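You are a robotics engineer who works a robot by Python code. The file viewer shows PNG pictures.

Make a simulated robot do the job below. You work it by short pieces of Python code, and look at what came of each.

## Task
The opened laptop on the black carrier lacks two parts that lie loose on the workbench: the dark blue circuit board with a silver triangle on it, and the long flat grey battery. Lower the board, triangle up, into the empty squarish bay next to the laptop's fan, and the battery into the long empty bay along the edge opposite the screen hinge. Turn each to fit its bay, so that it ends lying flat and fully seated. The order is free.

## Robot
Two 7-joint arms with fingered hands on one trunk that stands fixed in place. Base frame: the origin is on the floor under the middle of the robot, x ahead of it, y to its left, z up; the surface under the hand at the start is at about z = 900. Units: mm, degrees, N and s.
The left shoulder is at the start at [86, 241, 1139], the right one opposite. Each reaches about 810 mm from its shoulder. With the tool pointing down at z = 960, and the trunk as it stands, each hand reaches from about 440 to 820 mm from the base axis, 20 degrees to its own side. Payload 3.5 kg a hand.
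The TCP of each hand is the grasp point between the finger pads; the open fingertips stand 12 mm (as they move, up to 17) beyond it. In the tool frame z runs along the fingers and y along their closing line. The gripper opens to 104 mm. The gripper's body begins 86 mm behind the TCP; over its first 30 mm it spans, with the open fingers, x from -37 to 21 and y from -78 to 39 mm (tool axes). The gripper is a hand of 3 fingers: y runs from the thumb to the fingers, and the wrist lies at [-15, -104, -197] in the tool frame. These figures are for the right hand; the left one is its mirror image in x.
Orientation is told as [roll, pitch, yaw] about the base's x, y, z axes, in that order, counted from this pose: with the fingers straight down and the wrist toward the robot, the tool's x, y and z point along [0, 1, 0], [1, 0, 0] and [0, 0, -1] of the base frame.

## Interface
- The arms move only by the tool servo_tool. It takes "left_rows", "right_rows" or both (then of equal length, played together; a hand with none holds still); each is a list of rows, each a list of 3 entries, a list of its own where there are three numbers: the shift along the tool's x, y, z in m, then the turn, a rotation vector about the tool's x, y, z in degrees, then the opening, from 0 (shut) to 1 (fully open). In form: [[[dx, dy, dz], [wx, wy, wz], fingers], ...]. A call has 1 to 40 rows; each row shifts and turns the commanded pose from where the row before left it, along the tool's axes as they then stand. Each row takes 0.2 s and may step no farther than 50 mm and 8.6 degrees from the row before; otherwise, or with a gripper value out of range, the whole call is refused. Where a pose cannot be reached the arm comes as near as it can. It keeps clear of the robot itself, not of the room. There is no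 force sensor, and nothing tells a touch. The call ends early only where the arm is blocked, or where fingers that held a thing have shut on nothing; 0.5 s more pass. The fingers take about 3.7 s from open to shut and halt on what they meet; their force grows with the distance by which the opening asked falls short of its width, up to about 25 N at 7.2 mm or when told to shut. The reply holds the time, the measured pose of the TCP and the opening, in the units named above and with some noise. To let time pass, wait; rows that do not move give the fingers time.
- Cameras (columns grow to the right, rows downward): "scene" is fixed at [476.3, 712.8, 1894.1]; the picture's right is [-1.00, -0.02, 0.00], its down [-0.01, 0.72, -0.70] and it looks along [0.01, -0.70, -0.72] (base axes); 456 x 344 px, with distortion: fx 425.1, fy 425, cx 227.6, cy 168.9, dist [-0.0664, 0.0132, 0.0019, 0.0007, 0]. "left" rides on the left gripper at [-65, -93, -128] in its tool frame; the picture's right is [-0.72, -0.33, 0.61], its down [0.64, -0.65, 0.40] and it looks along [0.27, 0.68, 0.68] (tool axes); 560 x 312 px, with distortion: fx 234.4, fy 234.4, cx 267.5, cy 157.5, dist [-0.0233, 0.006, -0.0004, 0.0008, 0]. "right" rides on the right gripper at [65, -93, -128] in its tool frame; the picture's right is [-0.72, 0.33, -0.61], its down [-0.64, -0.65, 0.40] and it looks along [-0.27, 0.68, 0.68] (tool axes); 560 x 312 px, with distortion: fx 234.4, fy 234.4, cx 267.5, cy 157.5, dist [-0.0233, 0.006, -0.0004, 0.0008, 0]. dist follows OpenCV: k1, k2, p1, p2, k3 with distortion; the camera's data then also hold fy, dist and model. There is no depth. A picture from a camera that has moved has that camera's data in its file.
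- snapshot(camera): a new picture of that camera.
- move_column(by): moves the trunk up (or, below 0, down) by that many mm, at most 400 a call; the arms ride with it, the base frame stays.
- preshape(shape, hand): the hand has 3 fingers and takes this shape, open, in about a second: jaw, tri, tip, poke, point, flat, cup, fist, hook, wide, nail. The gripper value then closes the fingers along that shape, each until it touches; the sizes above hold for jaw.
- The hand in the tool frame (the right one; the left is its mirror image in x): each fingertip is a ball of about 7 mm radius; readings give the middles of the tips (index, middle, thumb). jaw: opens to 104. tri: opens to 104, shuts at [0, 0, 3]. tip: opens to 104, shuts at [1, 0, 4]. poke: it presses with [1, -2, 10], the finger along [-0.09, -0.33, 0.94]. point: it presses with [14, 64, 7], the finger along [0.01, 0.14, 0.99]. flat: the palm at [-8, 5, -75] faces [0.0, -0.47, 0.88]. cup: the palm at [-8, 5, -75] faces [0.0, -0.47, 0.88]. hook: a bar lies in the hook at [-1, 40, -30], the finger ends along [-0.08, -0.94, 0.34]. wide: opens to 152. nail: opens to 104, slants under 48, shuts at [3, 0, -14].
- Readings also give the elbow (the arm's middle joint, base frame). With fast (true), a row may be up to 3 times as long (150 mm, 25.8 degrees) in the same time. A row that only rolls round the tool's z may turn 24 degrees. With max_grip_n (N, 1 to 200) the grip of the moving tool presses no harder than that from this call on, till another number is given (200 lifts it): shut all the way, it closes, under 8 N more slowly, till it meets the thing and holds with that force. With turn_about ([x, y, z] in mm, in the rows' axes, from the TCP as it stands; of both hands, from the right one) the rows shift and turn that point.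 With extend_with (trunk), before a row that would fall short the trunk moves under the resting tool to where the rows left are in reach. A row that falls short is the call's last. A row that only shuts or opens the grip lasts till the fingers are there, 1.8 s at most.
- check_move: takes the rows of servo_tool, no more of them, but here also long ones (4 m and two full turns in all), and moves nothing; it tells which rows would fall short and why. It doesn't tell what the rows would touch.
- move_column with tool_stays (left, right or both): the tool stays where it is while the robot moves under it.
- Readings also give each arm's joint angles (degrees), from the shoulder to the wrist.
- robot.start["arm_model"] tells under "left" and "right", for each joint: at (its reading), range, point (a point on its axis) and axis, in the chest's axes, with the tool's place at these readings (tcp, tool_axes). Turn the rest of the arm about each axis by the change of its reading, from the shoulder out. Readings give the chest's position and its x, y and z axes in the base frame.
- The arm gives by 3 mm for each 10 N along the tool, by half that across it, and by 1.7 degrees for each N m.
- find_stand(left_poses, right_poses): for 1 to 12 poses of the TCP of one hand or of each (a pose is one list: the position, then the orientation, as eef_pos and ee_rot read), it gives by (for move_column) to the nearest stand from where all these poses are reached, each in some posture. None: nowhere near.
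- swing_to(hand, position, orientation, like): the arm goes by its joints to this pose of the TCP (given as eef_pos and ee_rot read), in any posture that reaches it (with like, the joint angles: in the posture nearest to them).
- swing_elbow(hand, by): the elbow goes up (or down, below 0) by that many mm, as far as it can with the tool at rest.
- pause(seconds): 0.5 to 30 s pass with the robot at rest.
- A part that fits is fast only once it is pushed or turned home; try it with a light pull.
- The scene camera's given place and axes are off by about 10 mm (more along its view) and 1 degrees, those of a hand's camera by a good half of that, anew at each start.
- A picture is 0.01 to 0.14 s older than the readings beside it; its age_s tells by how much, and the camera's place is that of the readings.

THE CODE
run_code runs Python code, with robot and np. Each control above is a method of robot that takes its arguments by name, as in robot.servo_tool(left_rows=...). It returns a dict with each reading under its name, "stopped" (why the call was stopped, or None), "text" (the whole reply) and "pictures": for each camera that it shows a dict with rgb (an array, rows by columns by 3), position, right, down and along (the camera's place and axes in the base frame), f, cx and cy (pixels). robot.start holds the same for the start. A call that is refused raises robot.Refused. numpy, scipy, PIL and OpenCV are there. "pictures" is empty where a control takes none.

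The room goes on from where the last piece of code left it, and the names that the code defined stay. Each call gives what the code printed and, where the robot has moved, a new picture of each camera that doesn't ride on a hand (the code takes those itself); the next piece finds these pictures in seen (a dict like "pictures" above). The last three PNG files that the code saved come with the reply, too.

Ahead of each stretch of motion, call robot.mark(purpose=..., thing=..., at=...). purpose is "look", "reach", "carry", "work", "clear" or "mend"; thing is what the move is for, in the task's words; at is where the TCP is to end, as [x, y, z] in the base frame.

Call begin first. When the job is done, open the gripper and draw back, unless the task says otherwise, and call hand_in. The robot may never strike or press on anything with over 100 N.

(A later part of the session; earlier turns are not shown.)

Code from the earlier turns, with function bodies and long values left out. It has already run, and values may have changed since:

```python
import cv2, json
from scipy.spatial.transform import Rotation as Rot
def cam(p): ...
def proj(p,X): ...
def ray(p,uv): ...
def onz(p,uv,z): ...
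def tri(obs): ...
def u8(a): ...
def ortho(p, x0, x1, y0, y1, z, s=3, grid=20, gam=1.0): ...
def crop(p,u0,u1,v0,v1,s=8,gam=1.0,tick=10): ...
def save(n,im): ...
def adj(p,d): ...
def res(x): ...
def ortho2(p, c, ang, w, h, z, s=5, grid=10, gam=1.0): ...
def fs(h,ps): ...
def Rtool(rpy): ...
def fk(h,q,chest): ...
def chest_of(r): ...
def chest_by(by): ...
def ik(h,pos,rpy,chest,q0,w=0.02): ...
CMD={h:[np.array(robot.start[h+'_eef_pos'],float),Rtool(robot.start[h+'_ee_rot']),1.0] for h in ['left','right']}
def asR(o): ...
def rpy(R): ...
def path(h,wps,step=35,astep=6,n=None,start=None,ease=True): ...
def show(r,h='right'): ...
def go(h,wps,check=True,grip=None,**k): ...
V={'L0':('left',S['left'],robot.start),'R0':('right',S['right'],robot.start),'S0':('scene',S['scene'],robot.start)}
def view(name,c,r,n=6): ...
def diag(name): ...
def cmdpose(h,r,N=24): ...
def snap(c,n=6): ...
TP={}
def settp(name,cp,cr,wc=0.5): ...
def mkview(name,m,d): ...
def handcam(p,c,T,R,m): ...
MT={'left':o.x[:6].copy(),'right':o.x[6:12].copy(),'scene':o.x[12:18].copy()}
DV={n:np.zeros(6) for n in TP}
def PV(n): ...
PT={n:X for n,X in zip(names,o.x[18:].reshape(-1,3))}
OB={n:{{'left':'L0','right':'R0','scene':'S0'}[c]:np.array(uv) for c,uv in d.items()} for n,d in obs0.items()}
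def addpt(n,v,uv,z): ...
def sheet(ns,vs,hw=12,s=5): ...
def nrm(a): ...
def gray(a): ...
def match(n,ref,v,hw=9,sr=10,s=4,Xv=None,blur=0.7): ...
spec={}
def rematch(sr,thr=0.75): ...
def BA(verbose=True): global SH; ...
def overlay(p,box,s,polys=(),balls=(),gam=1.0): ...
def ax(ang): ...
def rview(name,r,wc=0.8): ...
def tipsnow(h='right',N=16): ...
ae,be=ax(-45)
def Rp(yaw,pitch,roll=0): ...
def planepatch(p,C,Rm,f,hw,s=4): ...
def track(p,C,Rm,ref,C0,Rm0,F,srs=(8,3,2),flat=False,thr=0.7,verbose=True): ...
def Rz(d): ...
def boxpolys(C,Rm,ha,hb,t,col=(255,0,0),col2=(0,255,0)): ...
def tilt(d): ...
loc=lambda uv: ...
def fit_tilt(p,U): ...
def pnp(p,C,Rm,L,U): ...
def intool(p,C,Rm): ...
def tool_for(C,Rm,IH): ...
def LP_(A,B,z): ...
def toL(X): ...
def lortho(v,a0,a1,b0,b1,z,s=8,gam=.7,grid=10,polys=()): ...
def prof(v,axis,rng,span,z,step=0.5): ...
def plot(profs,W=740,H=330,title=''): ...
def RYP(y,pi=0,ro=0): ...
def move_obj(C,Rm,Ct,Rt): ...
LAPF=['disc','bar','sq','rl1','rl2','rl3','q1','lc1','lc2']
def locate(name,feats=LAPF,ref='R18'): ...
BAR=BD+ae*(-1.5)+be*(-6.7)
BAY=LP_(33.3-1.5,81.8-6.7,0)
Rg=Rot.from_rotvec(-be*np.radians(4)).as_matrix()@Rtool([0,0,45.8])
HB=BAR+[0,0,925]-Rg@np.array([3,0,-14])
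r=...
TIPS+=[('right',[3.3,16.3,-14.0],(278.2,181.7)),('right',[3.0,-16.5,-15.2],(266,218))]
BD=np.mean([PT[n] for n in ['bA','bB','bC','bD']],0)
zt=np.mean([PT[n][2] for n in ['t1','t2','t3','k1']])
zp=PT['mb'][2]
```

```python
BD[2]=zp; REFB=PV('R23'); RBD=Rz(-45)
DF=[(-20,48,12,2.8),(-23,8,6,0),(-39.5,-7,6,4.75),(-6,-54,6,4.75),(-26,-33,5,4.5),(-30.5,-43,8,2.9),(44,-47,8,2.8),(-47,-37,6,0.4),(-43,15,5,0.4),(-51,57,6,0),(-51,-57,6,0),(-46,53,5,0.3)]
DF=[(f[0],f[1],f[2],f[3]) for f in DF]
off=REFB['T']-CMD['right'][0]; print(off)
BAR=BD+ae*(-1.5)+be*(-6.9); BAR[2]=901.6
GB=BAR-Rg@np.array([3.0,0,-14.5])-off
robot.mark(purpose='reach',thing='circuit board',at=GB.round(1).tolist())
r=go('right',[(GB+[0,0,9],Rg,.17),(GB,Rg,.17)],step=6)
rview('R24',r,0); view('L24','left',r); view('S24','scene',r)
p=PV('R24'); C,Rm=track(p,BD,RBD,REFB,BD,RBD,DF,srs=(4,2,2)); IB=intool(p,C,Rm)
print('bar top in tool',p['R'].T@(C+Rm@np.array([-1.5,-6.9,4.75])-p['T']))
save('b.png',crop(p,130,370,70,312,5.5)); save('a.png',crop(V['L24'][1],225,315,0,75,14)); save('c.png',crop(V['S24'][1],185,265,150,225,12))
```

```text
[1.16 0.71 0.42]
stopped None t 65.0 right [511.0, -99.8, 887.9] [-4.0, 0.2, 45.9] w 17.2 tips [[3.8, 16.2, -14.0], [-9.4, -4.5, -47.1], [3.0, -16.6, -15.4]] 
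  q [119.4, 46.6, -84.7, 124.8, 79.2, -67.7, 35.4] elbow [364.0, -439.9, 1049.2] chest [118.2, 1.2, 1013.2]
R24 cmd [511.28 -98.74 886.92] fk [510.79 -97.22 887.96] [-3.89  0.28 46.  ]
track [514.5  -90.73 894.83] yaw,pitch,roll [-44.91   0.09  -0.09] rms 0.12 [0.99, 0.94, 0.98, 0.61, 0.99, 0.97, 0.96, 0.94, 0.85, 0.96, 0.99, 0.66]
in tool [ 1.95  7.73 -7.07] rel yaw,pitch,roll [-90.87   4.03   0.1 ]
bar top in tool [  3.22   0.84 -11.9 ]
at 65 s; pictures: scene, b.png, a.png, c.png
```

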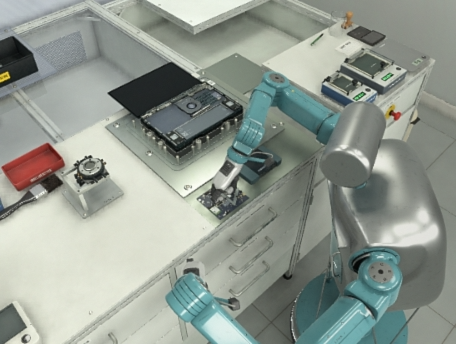

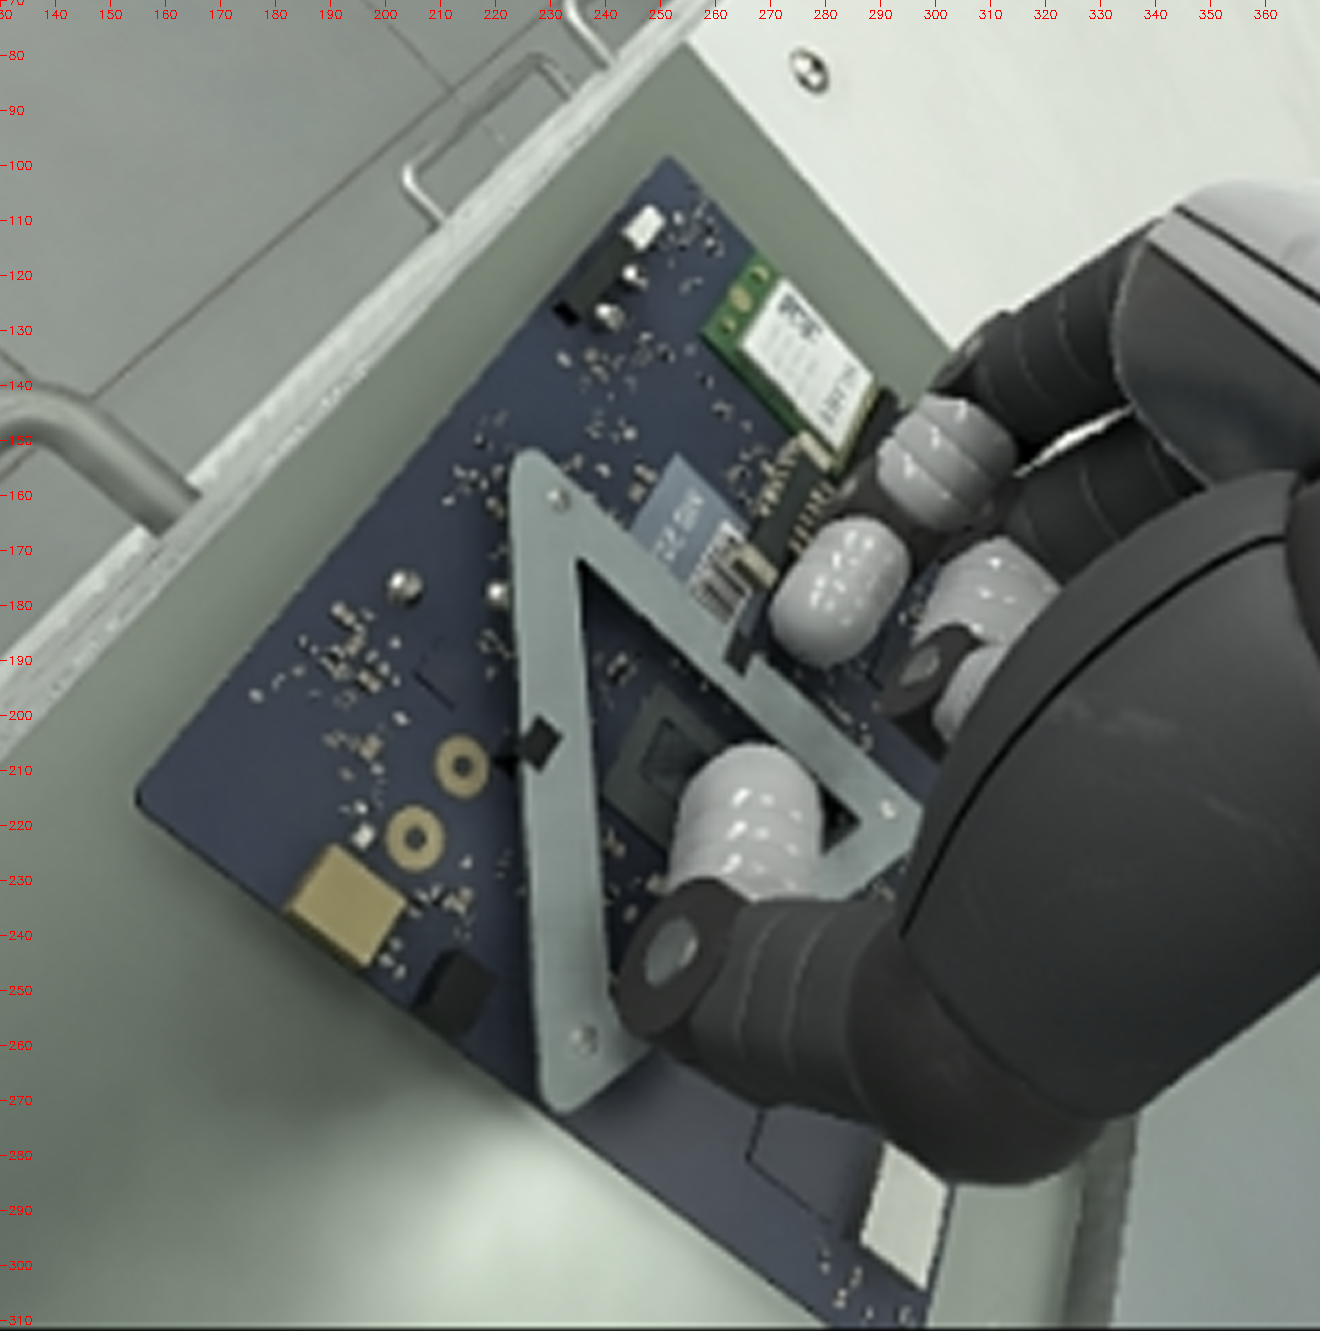

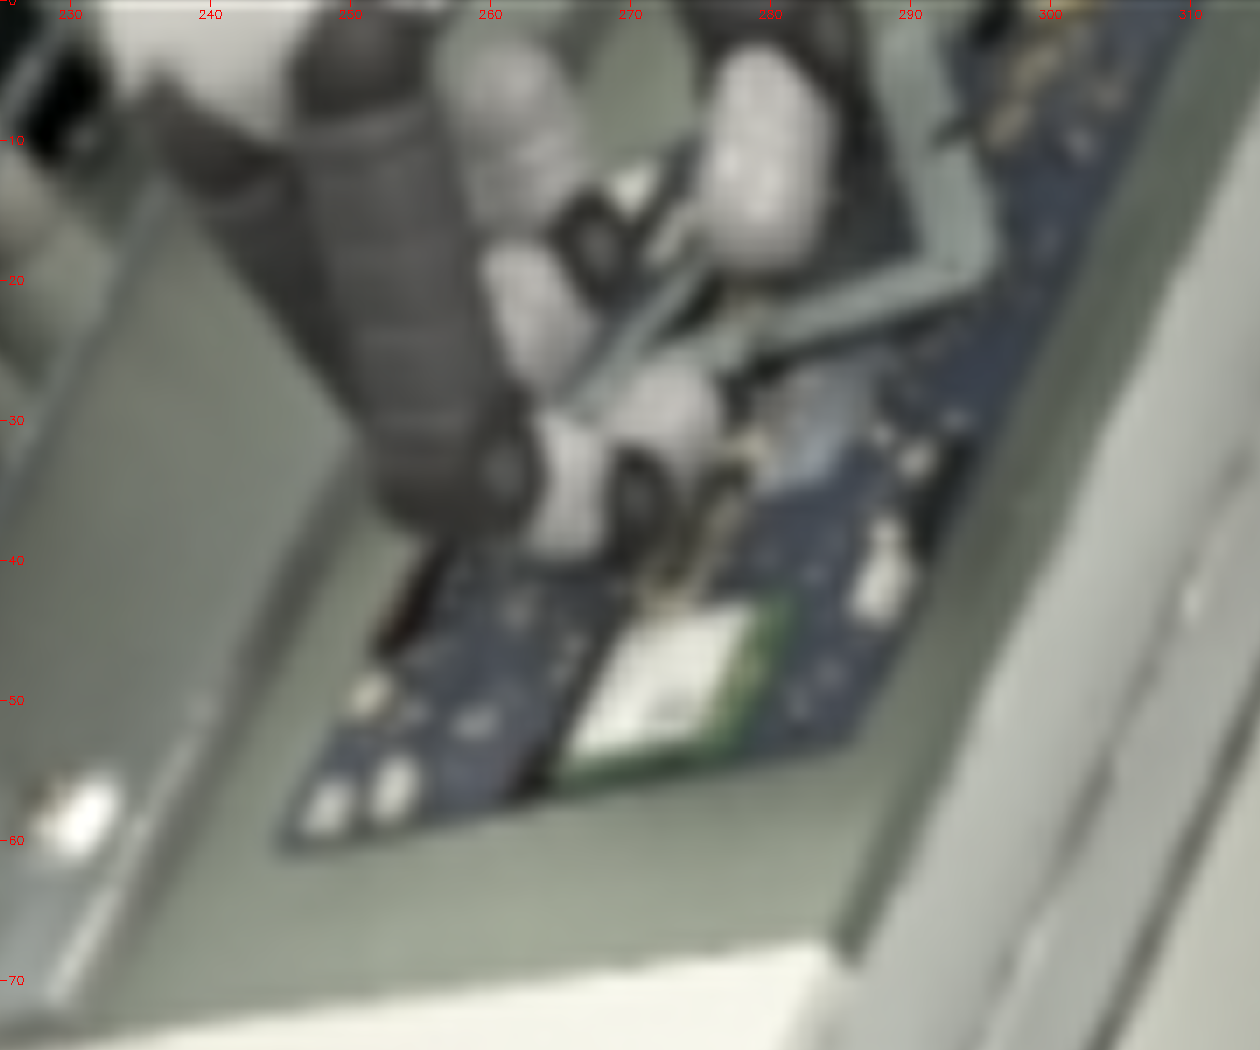

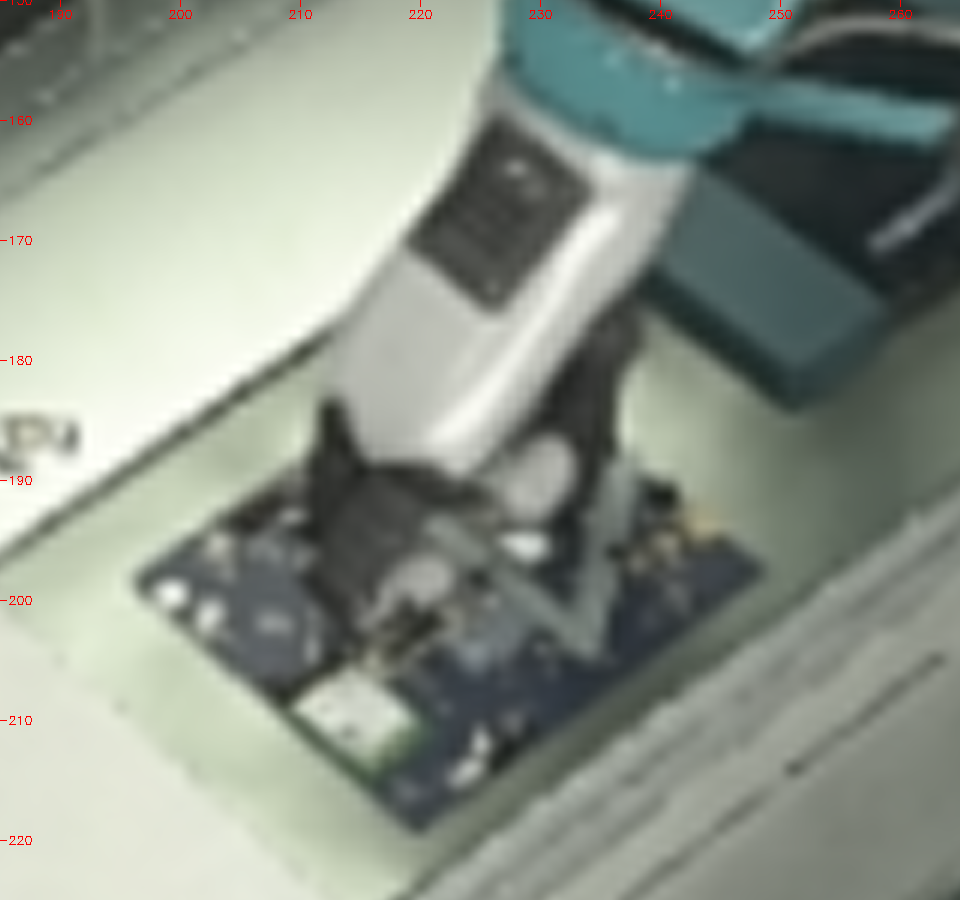

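```python
GB2=GB+be*0.6-[0,0,1.5]
robot.mark(purpose='reach',thing='circuit board',at=GB2.round(1).tolist())
rows,end=path('right',[(GB2,Rg,.17)],n=1)
r=robot.servo_tool(right_rows=rows+[[[0,0,0],[0,0,0],0.0]]*2,max_grip_n=5); end[2]=0.0; CMD['right']=end; show(r)
rview('R25',r,0); view('L25','left',r)
p=PV('R25'); C,Rm=track(p,BD,RBD,REFB,BD,RBD,DF,srs=(4,2,2)); IB=intool(p,C,Rm)
print('bar top in tool',p['R'].T@(C+Rm@np.array([-1.5,-6.9,4.75])-p['T']))
save('b.png',crop(p,200,330,130,270,9)); save('a.png',crop(V['L25'][1],225,315,0,75,14))
```

```text
stopped None t 66.8 right [511.4, -99.3, 887.4] [-3.9, 0.1, 45.7] w 4.7 tips [[3.9, 7.6, -13.8], [-8.9, -3.4, -54.7], [2.4, -12.1, -16.3]] 
  q [119.3, 46.6, -84.7, 124.8, 78.9, -67.6, 35.6] elbow [364.0, -439.9, 1049.2] chest [118.2, 1.1, 1013.2]
R25 cmd [511.7  -98.31 885.42] fk [511.6  -97.08 887.75] [-3.9   0.09 45.84]
track [512.65 -92.5  895.18] yaw,pitch,roll [-44.87  -0.     0.01] rms 0.13 [0.99, 0.95, 0.98, 0.94, 0.99, 0.98, 0.95, 0.88, 0.86, 0.97, 0.99, 0.75]
in tool [ 2.35  4.52 -7.72] rel yaw,pitch,roll [-90.66   3.9    0.06]
bar top in tool [  3.6   -2.37 -12.56]
at 67 s; pictures: scene, b.png, a.png
```

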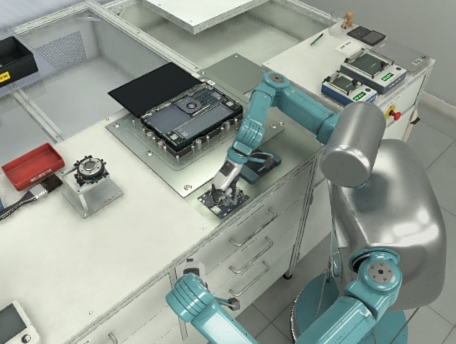

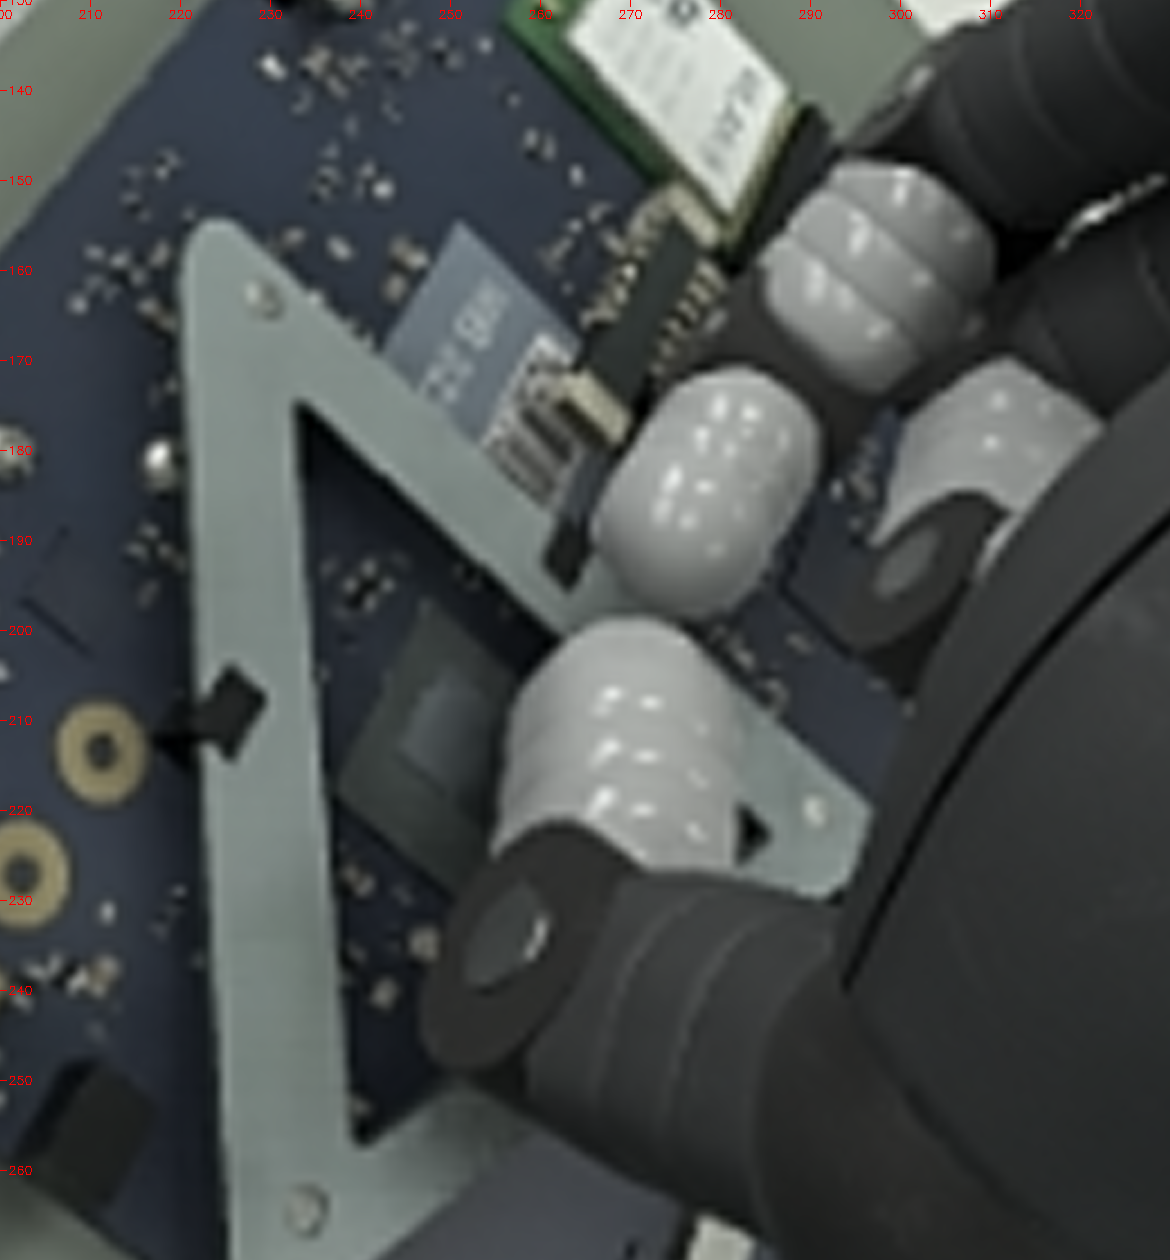

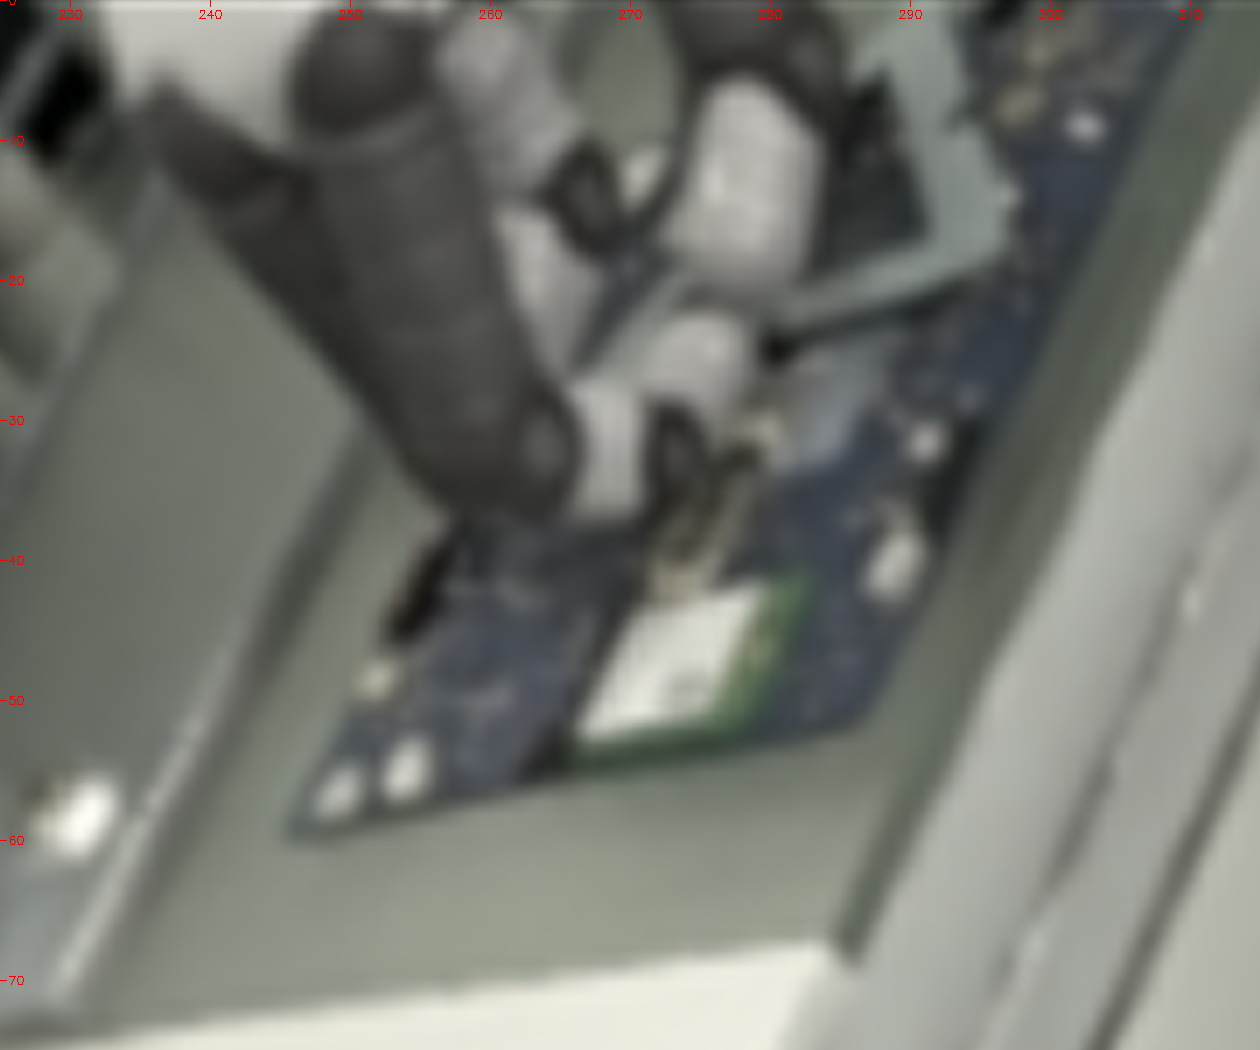

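```python
U=GB2+[0,0,16]
robot.mark(purpose='carry',thing='circuit board',at=U.round(1).tolist())
r=go('right',[(U,Rg,0)],n=3,ease=False)
rview('R26',r,0); view('L26','left',r)
p=PV('R26')
for C0_,R0_ in [(p['T']+p['R']@IB[0],p['R']@IB[1]),(C,Rm)]:
    try: Cx,Rx=track(p,C0_,R0_,REFB,BD,RBD,DF,srs=(7,3,2)); intool(p,Cx,Rx)
    except Exception as e: print('no track',e)
save('b.png',crop(p,130,370,70,312,5.5)); save('a.png',crop(V['L26'][1],225,315,0,75,14))
```

```text
stopped None t 67.8 right [511.7, -98.9, 901.5] [-3.9, 0.3, 45.9] w 3.5 tips [[3.9, 7.6, -13.8], [-8.9, -3.4, -54.7], [3.4, -12.1, -14.9]] 
  q [122.0, 46.4, -84.7, 123.9, 81.8, -68.2, 34.8] elbow [360.0, -439.9, 1056.8] chest [118.6, 1.1, 1012.6]
R26 cmd [511.7  -98.31 901.42] fk [511.54 -97.81 901.82] [-3.96  0.24 45.91]
track [512.79 -93.4  906.54] yaw,pitch,roll [-43.51 -11.64  -0.1 ] rms 0.14 [0.99, 0.94, 0.98, 0.93, 0.99, 0.97, 0.95, 0.93, 0.82, 0.94, 0.73, 0.78]
in tool [ 2.1   4.22 -4.99] rel yaw,pitch,roll [-89.47  -7.71   0.21]
track [512.78 -93.41 906.55] yaw,pitch,roll [-43.5  -11.64  -0.07] rms 0.14 [0.99, 0.94, 0.97, 0.93, 0.99, 0.98, 0.95, 0.92, 0.81, 0.94, 0.71, 0.78]
in tool [ 2.1  4.2 -5. ] rel yaw,pitch,roll [-89.47  -7.7    0.24]
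at 68 s; pictures: scene, b.png, a.png
```

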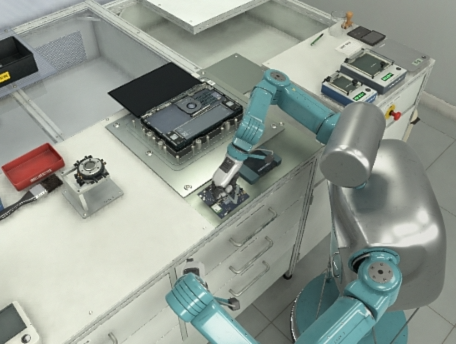

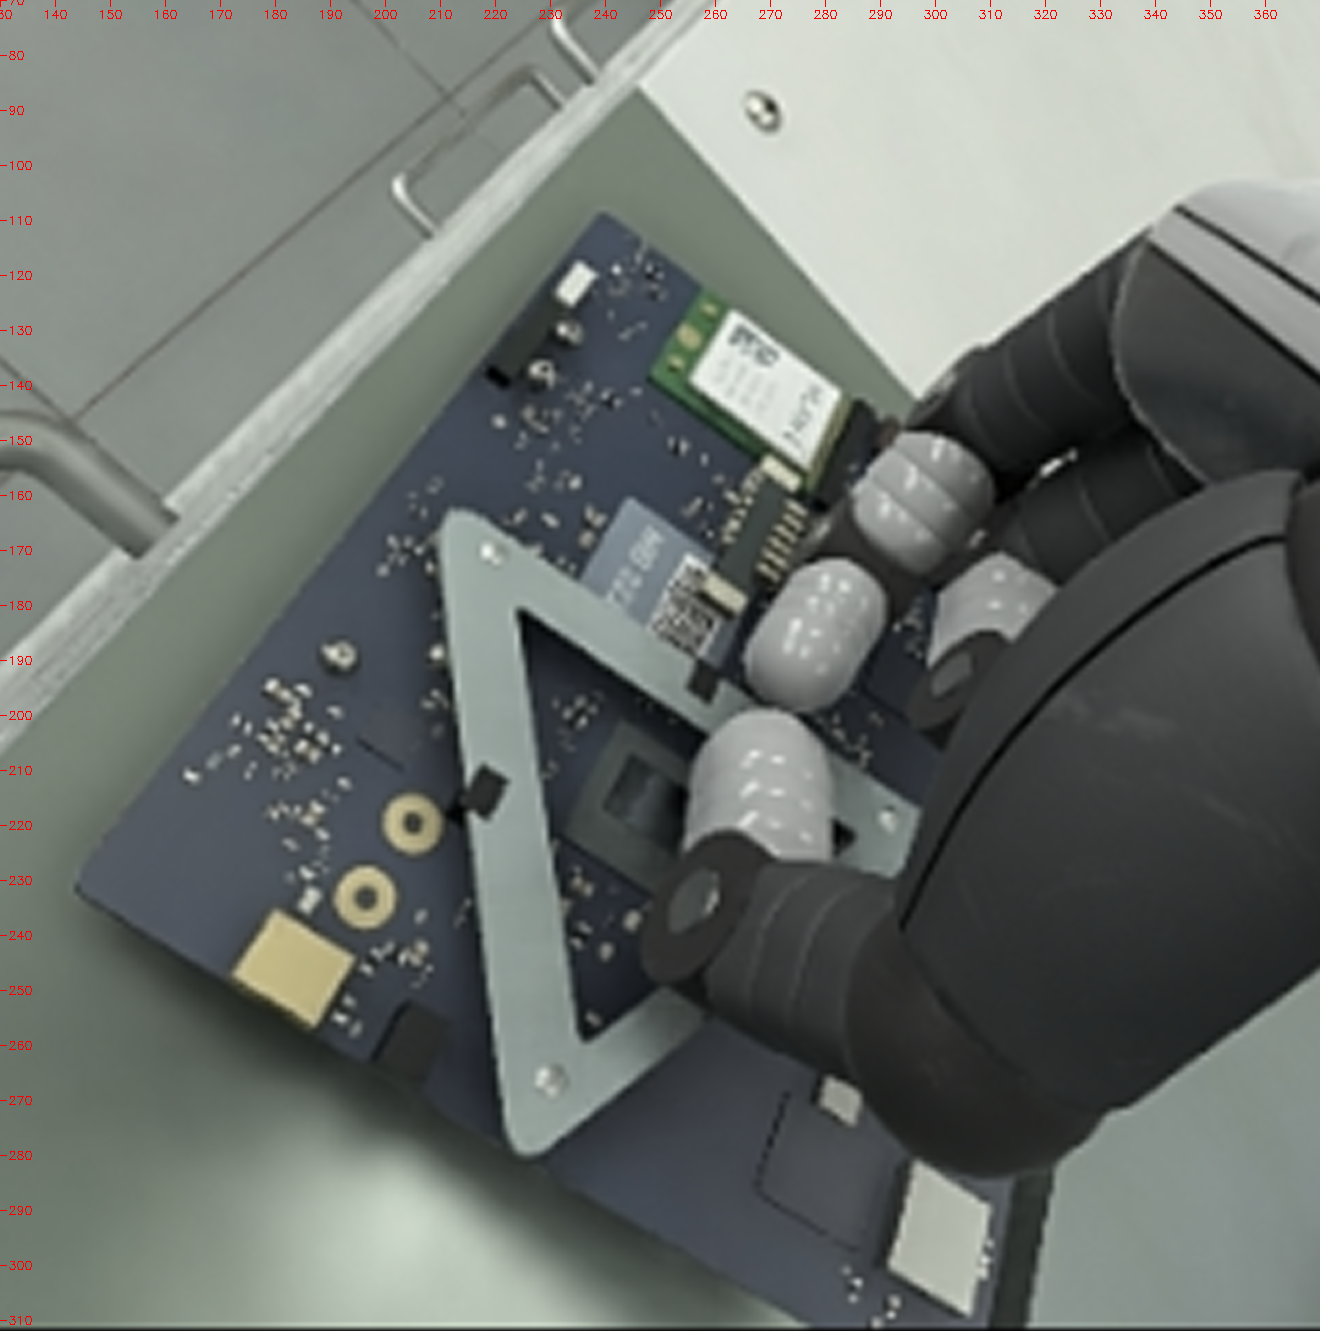

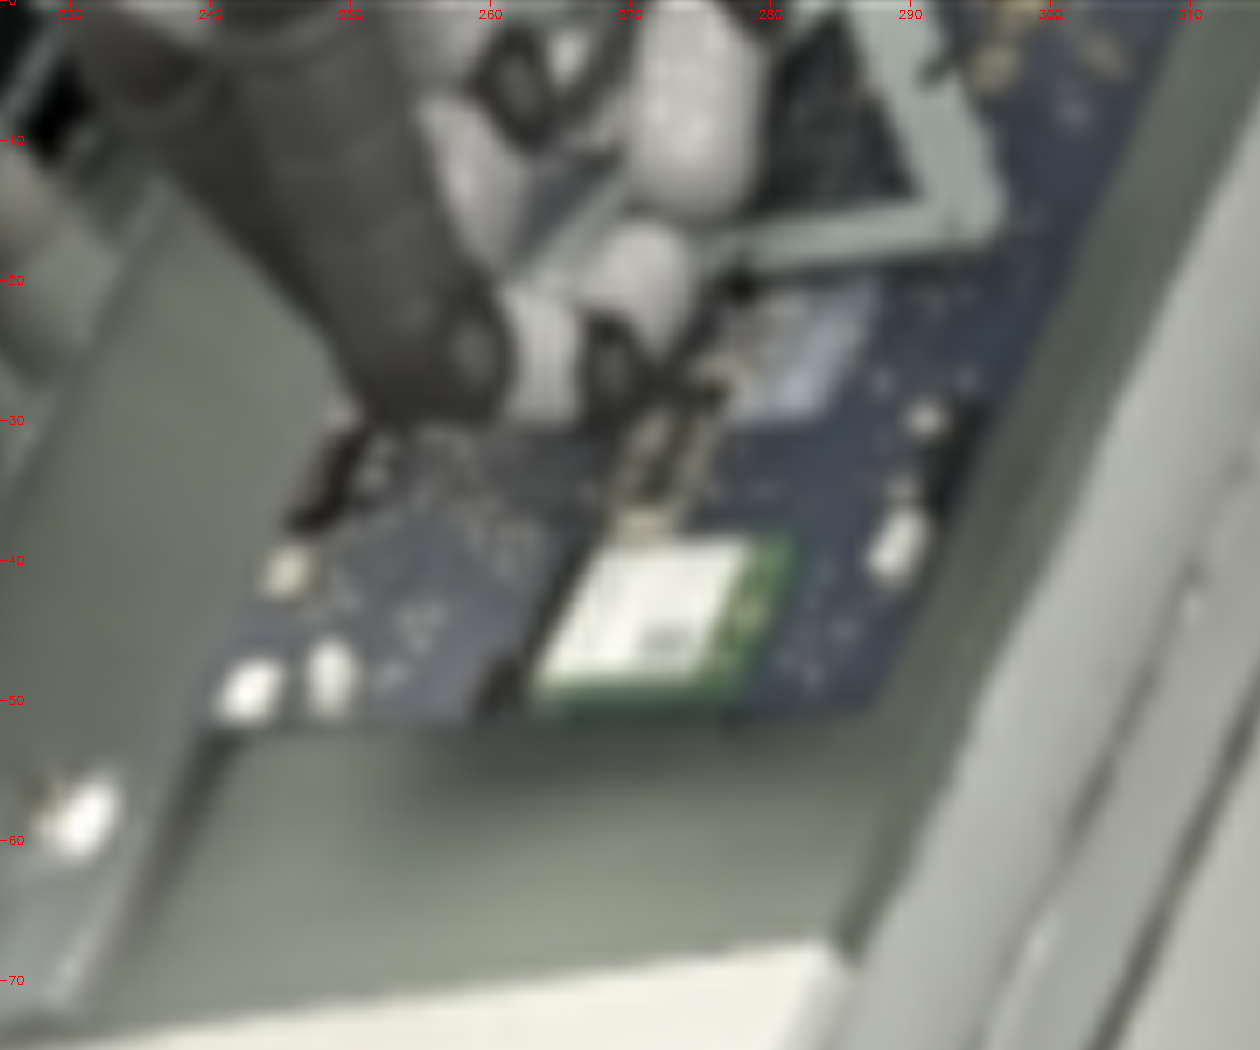

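```python
IB=intool(p,Cx,Rx)
U=GB2+[0,0,26]
robot.mark(purpose='carry',thing='circuit board',at=U.round(1).tolist())
r=go('right',[(U,Rg,0)],n=3,ease=False)
rview('R27',r,0); view('L27','left',r)
p=PV('R27')
def trackB(p,IB,angs=(0,-8,8,-16)):
    best=None
    for d in angs:
        Rm=p['R']@IB[1]; C=p['T']+p['R']@IB[0]; pv=p['T']+p['R']@np.array([3,-2,-9]); D=Rot.from_rotvec(Rm[:,1]*np.radians(d)).as_matrix()
        try:
            C,Rm=track(p,pv+D@(C-pv),D@Rm,REFB,BD,RBD,DF,srs=(7,3,2),verbose=False)
            sc=np.mean([cv2.matchTemplate(planepatch(p,C,Rm,f,f[2]),planepatch(REFB,BD,RBD,f,f[2]),cv2.TM_CCOEFF_NORMED)[0,0] for f in DF])
            if best is None or sc>best[0]: best=(sc,C,Rm)
        except Exception as e: pass
    sc,C,Rm=best; print('score',round(sc,2),C,'L',toL(C),'ypr',Rot.from_matrix(Rm).as_euler('ZYX',degrees=True),'corner z',boxpolys(C,Rm,54.6,60.9,0)[0][0][:4,2]); return C,Rm
save('b.png',crop(p,130,370,70,312,5.5)); save('a.png',crop(V['L27'][1],225,315,0,75,14))
Cx,Rx=trackB(p,IB); IB=intool(p,Cx,Rx)
```

```text
in tool [ 2.1  4.2 -5. ] rel yaw,pitch,roll [-89.47  -7.7    0.24]
stopped None t 68.9 right [513.1, -99.3, 911.0] [-3.9, 0.2, 45.9] w 2.4 tips [[4.0, 6.7, -13.6], [-9.5, -3.7, -54.3], [2.2, -12.0, -14.8]] 
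  q [122.9, 46.1, -83.8, 123.0, 83.4, -69.1, 34.1] elbow [361.6, -439.3, 1062.2] chest [118.6, 1.1, 1012.6]
R27 cmd [511.7  -98.31 911.42] fk [512.38 -97.9  911.74] [-3.96  0.25 45.9 ]
score 0.79 [514.11 -94.45 915.48] L [-315.05  148.04  915.48] ypr [-41.89 -19.53  -1.78] corner z [931.95 935.51 899.   895.44]
in tool [ 1.33  3.81 -4.07] rel yaw,pitch,roll [-87.92 -15.61  -1.38]
at 69 s; pictures: scene, b.png, a.png
```

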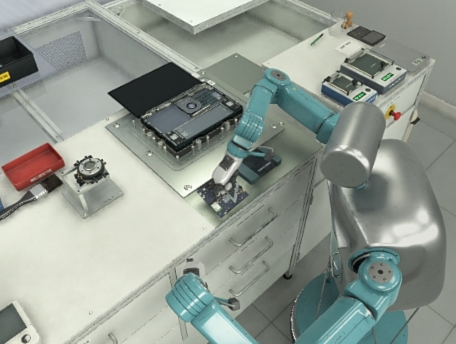

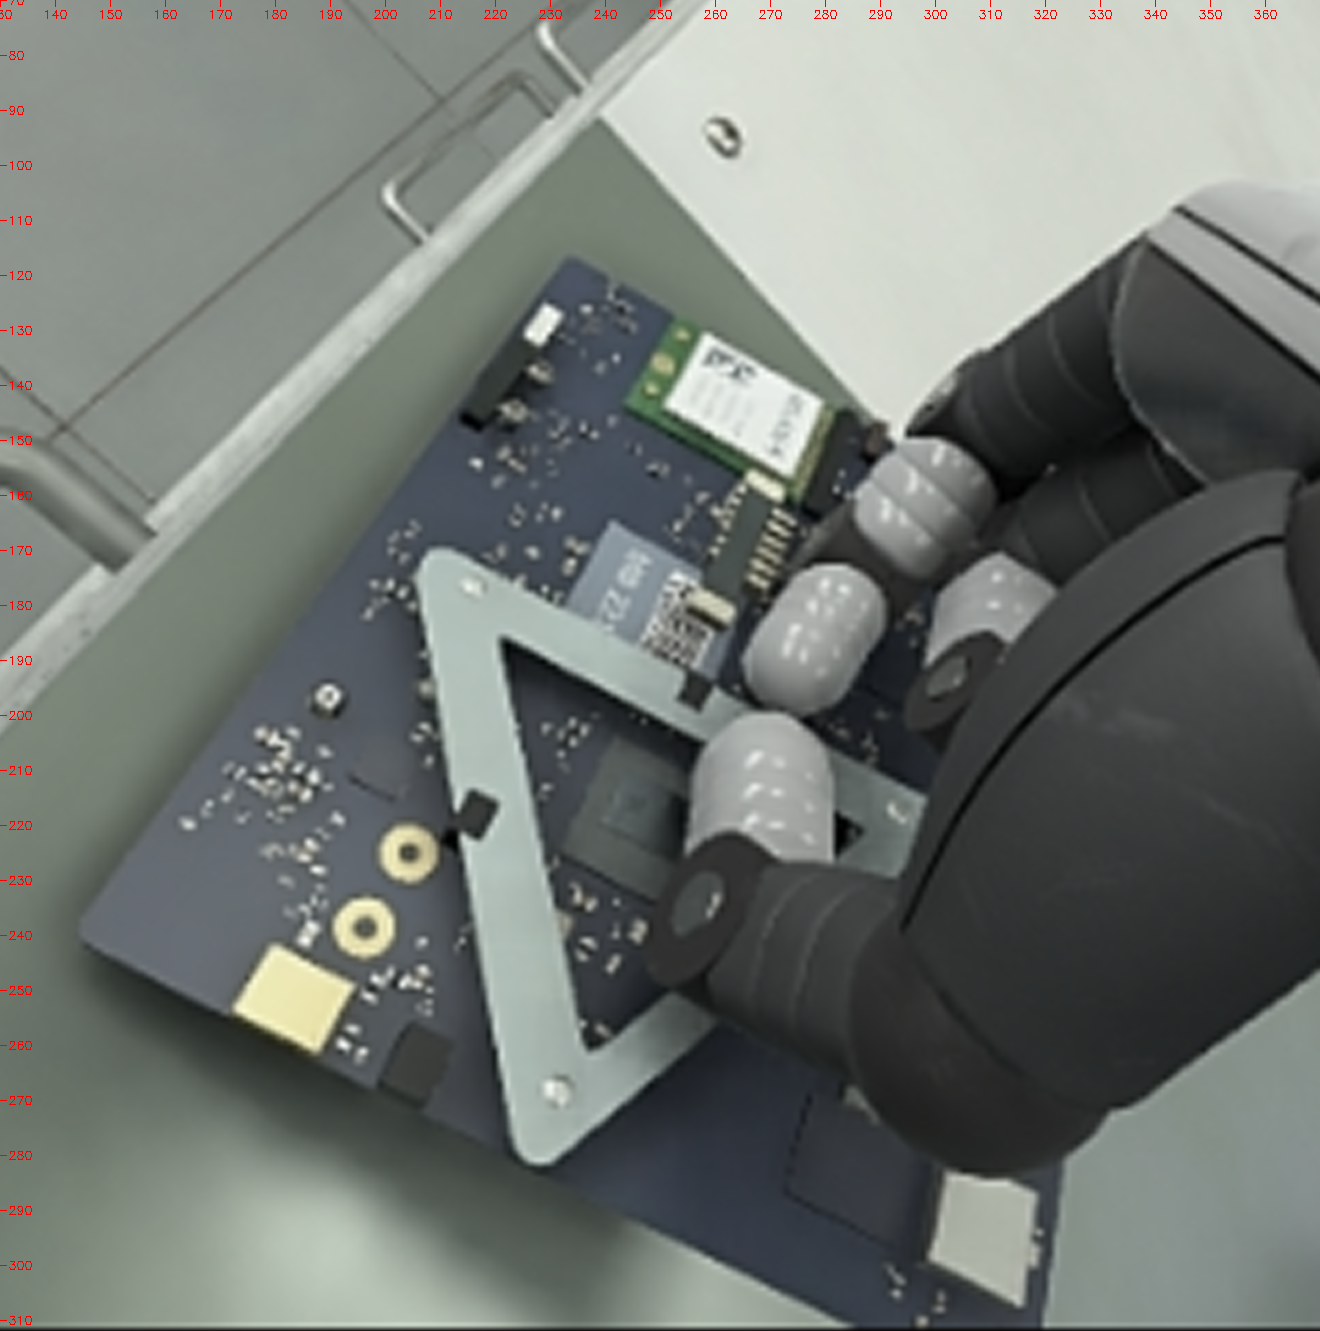

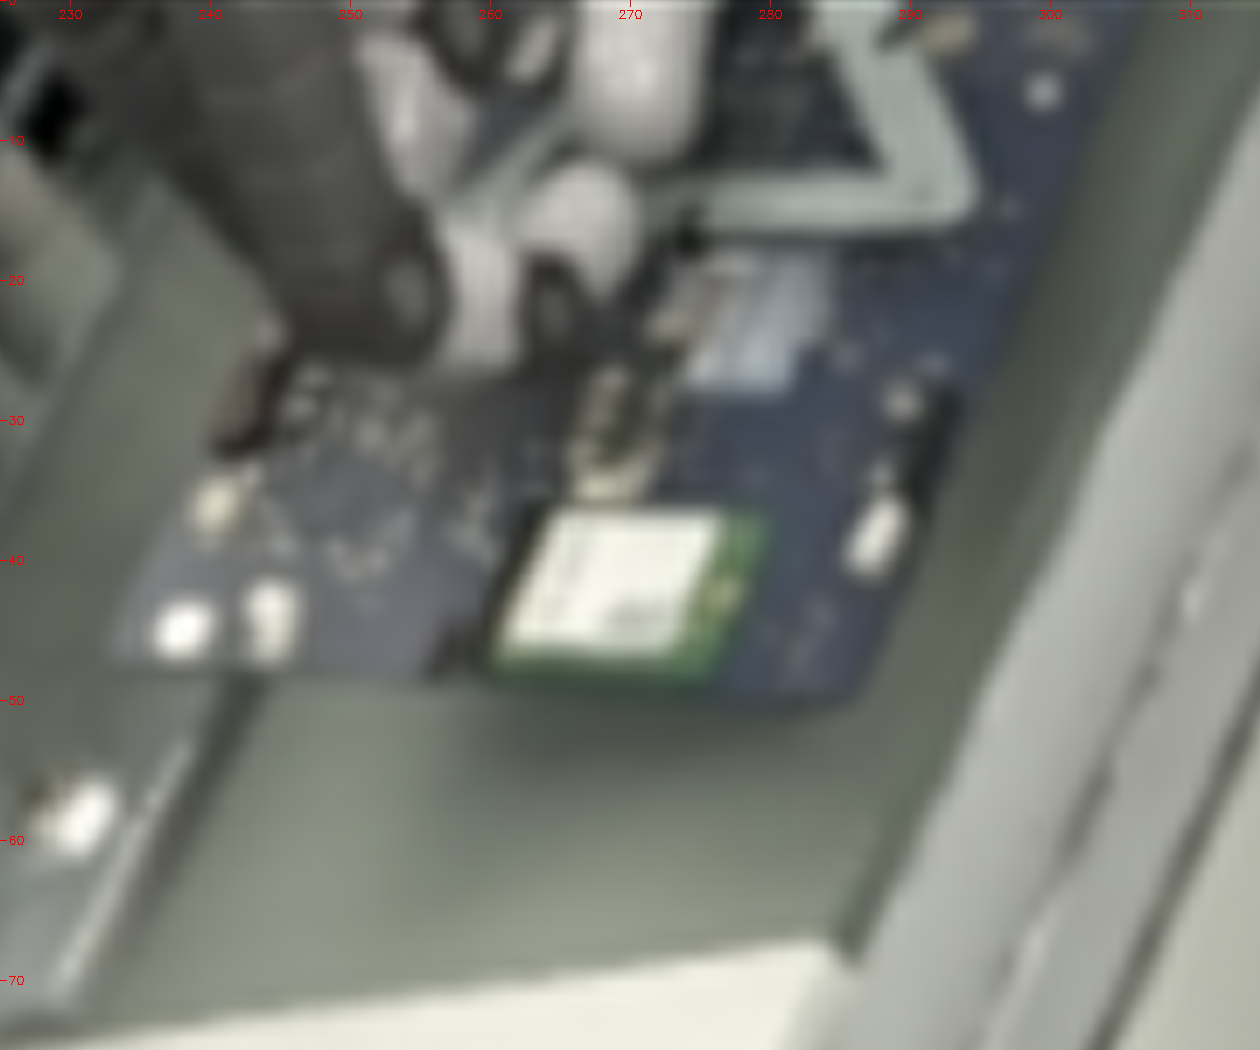

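```python
IBs={}
for v,ib in [('R25',None),('R26',None),('R27',None)]:
    p=PV(v); C_,R_=trackB(p,IB,angs=(0,8,20)); IBs[v]=intool(p,C_,R_)
    t=np.array(V[v][2]['right_fingertips'])[[0,2]]; print('   tips in board frame',(t-IBs[v][0])@IBs[v][1])
for v0,v1 in [('R25','R26'),('R26','R27')]:
    t0,R0_=IBs[v0]; t1,R1_=IBs[v1]; D=R0_.T@R1_; d=R0_.T@(t1-t0); w=Rot.from_matrix(D).as_rotvec(); n=w/np.linalg.norm(w)
    x=np.linalg.lstsq(np.vstack([np.eye(3)-D,[[0,1,0]]]),np.r_[d-n*(d@n),-6.9],rcond=None)[0]; print(n,np.degrees(np.linalg.norm(w)),'axis point',x,'along',d@n)
save('a.png',np.hstack([crop(V[v][1],250,300,165,225,10,gam=.7) for v in ['R25','R26','R27']]))
```

```text
score 0.94 [512.65 -92.5  895.18] L [-317.46  148.39  895.18] ypr [-44.87  -0.     0.01] corner z [895.2  895.18 895.17 895.19]
in tool [ 2.35  4.52 -7.72] rel yaw,pitch,roll [-90.66   3.89   0.06]
   tips in board frame [[ -2.     3.07   5.95]
 [ -0.44 -16.61   8.58]]
score 0.89 [512.78 -93.4  906.55] L [-316.73  147.84  906.55] ypr [-43.51 -11.64  -0.09] corner z [917.47 917.67 895.63 895.43]
in tool [ 2.1   4.21 -5.  ] rel yaw,pitch,roll [-89.47  -7.71   0.21]
   tips in board frame [[ -0.57   3.44   8.94]
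 [ -0.11 -16.26  10.07]]
score 0.79 [514.09 -94.46 915.49] L [-315.05  148.02  915.49] ypr [-41.89 -19.52  -1.78] corner z [931.94 935.52 899.03 895.45]
in tool [ 1.33  3.8  -4.08] rel yaw,pitch,roll [-87.91 -15.59  -1.39]
   tips in board frame [[  0.09   2.75   9.93]
 [  1.49 -16.01  10.33]]
[ 0.02 -0.99  0.1 ] 11.664623287278308 axis point [13.63 -6.9   1.49] along 0.0369622575518974
[-0.16 -0.97  0.18] 8.13443732845434 axis point [ 6.71 -6.9   5.47] along 0.12631029777125238
at 69 s; pictures: a.png
```

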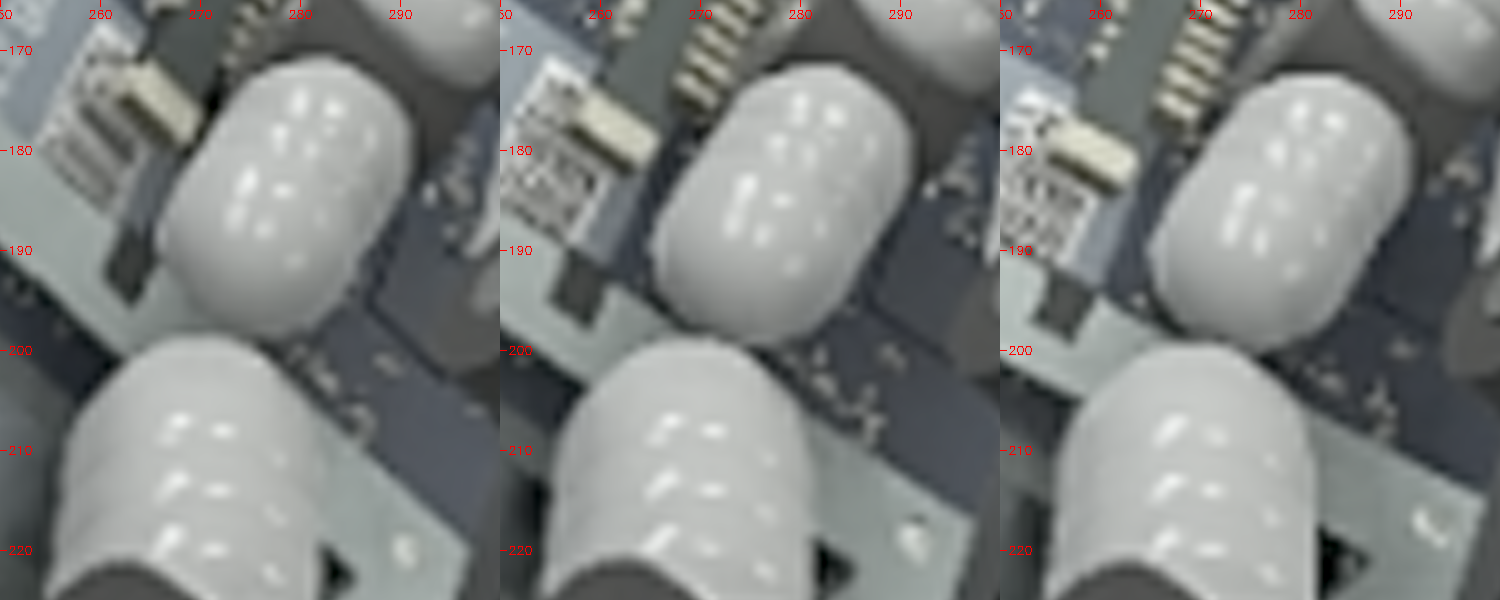

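```python
D1=GB2.copy(); D1[2]=889.3
robot.mark(purpose='mend',thing='circuit board',at=D1.round(1).tolist())
rows,end=path('right',[(D1,Rg,0)],n=5)
r=robot.servo_tool(right_rows=rows+[[[0,0,0],[0,0,0],0.0],[[0,0,0],[0,0,0],0.14]]); show(r)
if not r['stopped']: end[2]=0.14; CMD['right']=end
rview('R28',r,0.3); p=PV('R28')
Cx,Rx=track(p,np.array([513,-93,895.]),Rz(-44),REFB,BD,RBD,DF,srs=(7,3,2)); IB=intool(p,Cx,Rx)
def tipsB(r,IB): print('tips in board frame',((np.array(r['right_fingertips'])[[0,2]]-IB[0])@IB[1]).round(1).tolist())
tipsB(r,IB)
save('b.png',crop(p,130,370,70,312,5.5))
```

```text
stopped None t 71.4 right [512.0, -98.9, 888.7] [-3.9, 0.2, 45.9] w 14.7 tips [[3.2, 13.7, -13.2], [-8.7, -4.1, -47.5], [3.1, -14.9, -14.5]] 
  q [120.1, 46.7, -85.2, 124.7, 79.5, -67.5, 35.4] elbow [360.7, -440.7, 1050.2] chest [118.6, 1.1, 1012.6]
R28 cmd [511.7  -98.31 889.3 ] fk [511.72 -98.26 888.51] [-3.95  0.3  45.85]
track [511.94 -92.91 895.21] yaw,pitch,roll [-41.42   0.07  -0.03] rms 0.15 [0.98, 0.93, 0.98, 0.8, 0.99, 0.97, 0.96, 0.91, 0.87, 0.97, 0.99, 0.68]
in tool [ 3.26  4.05 -6.68] rel yaw,pitch,roll [-87.27   4.     0.37]
tips in board frame [[0.1, 9.7, 6.5], [-1.3, -18.9, 7.9]]
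at 71 s; pictures: scene, b.png
```

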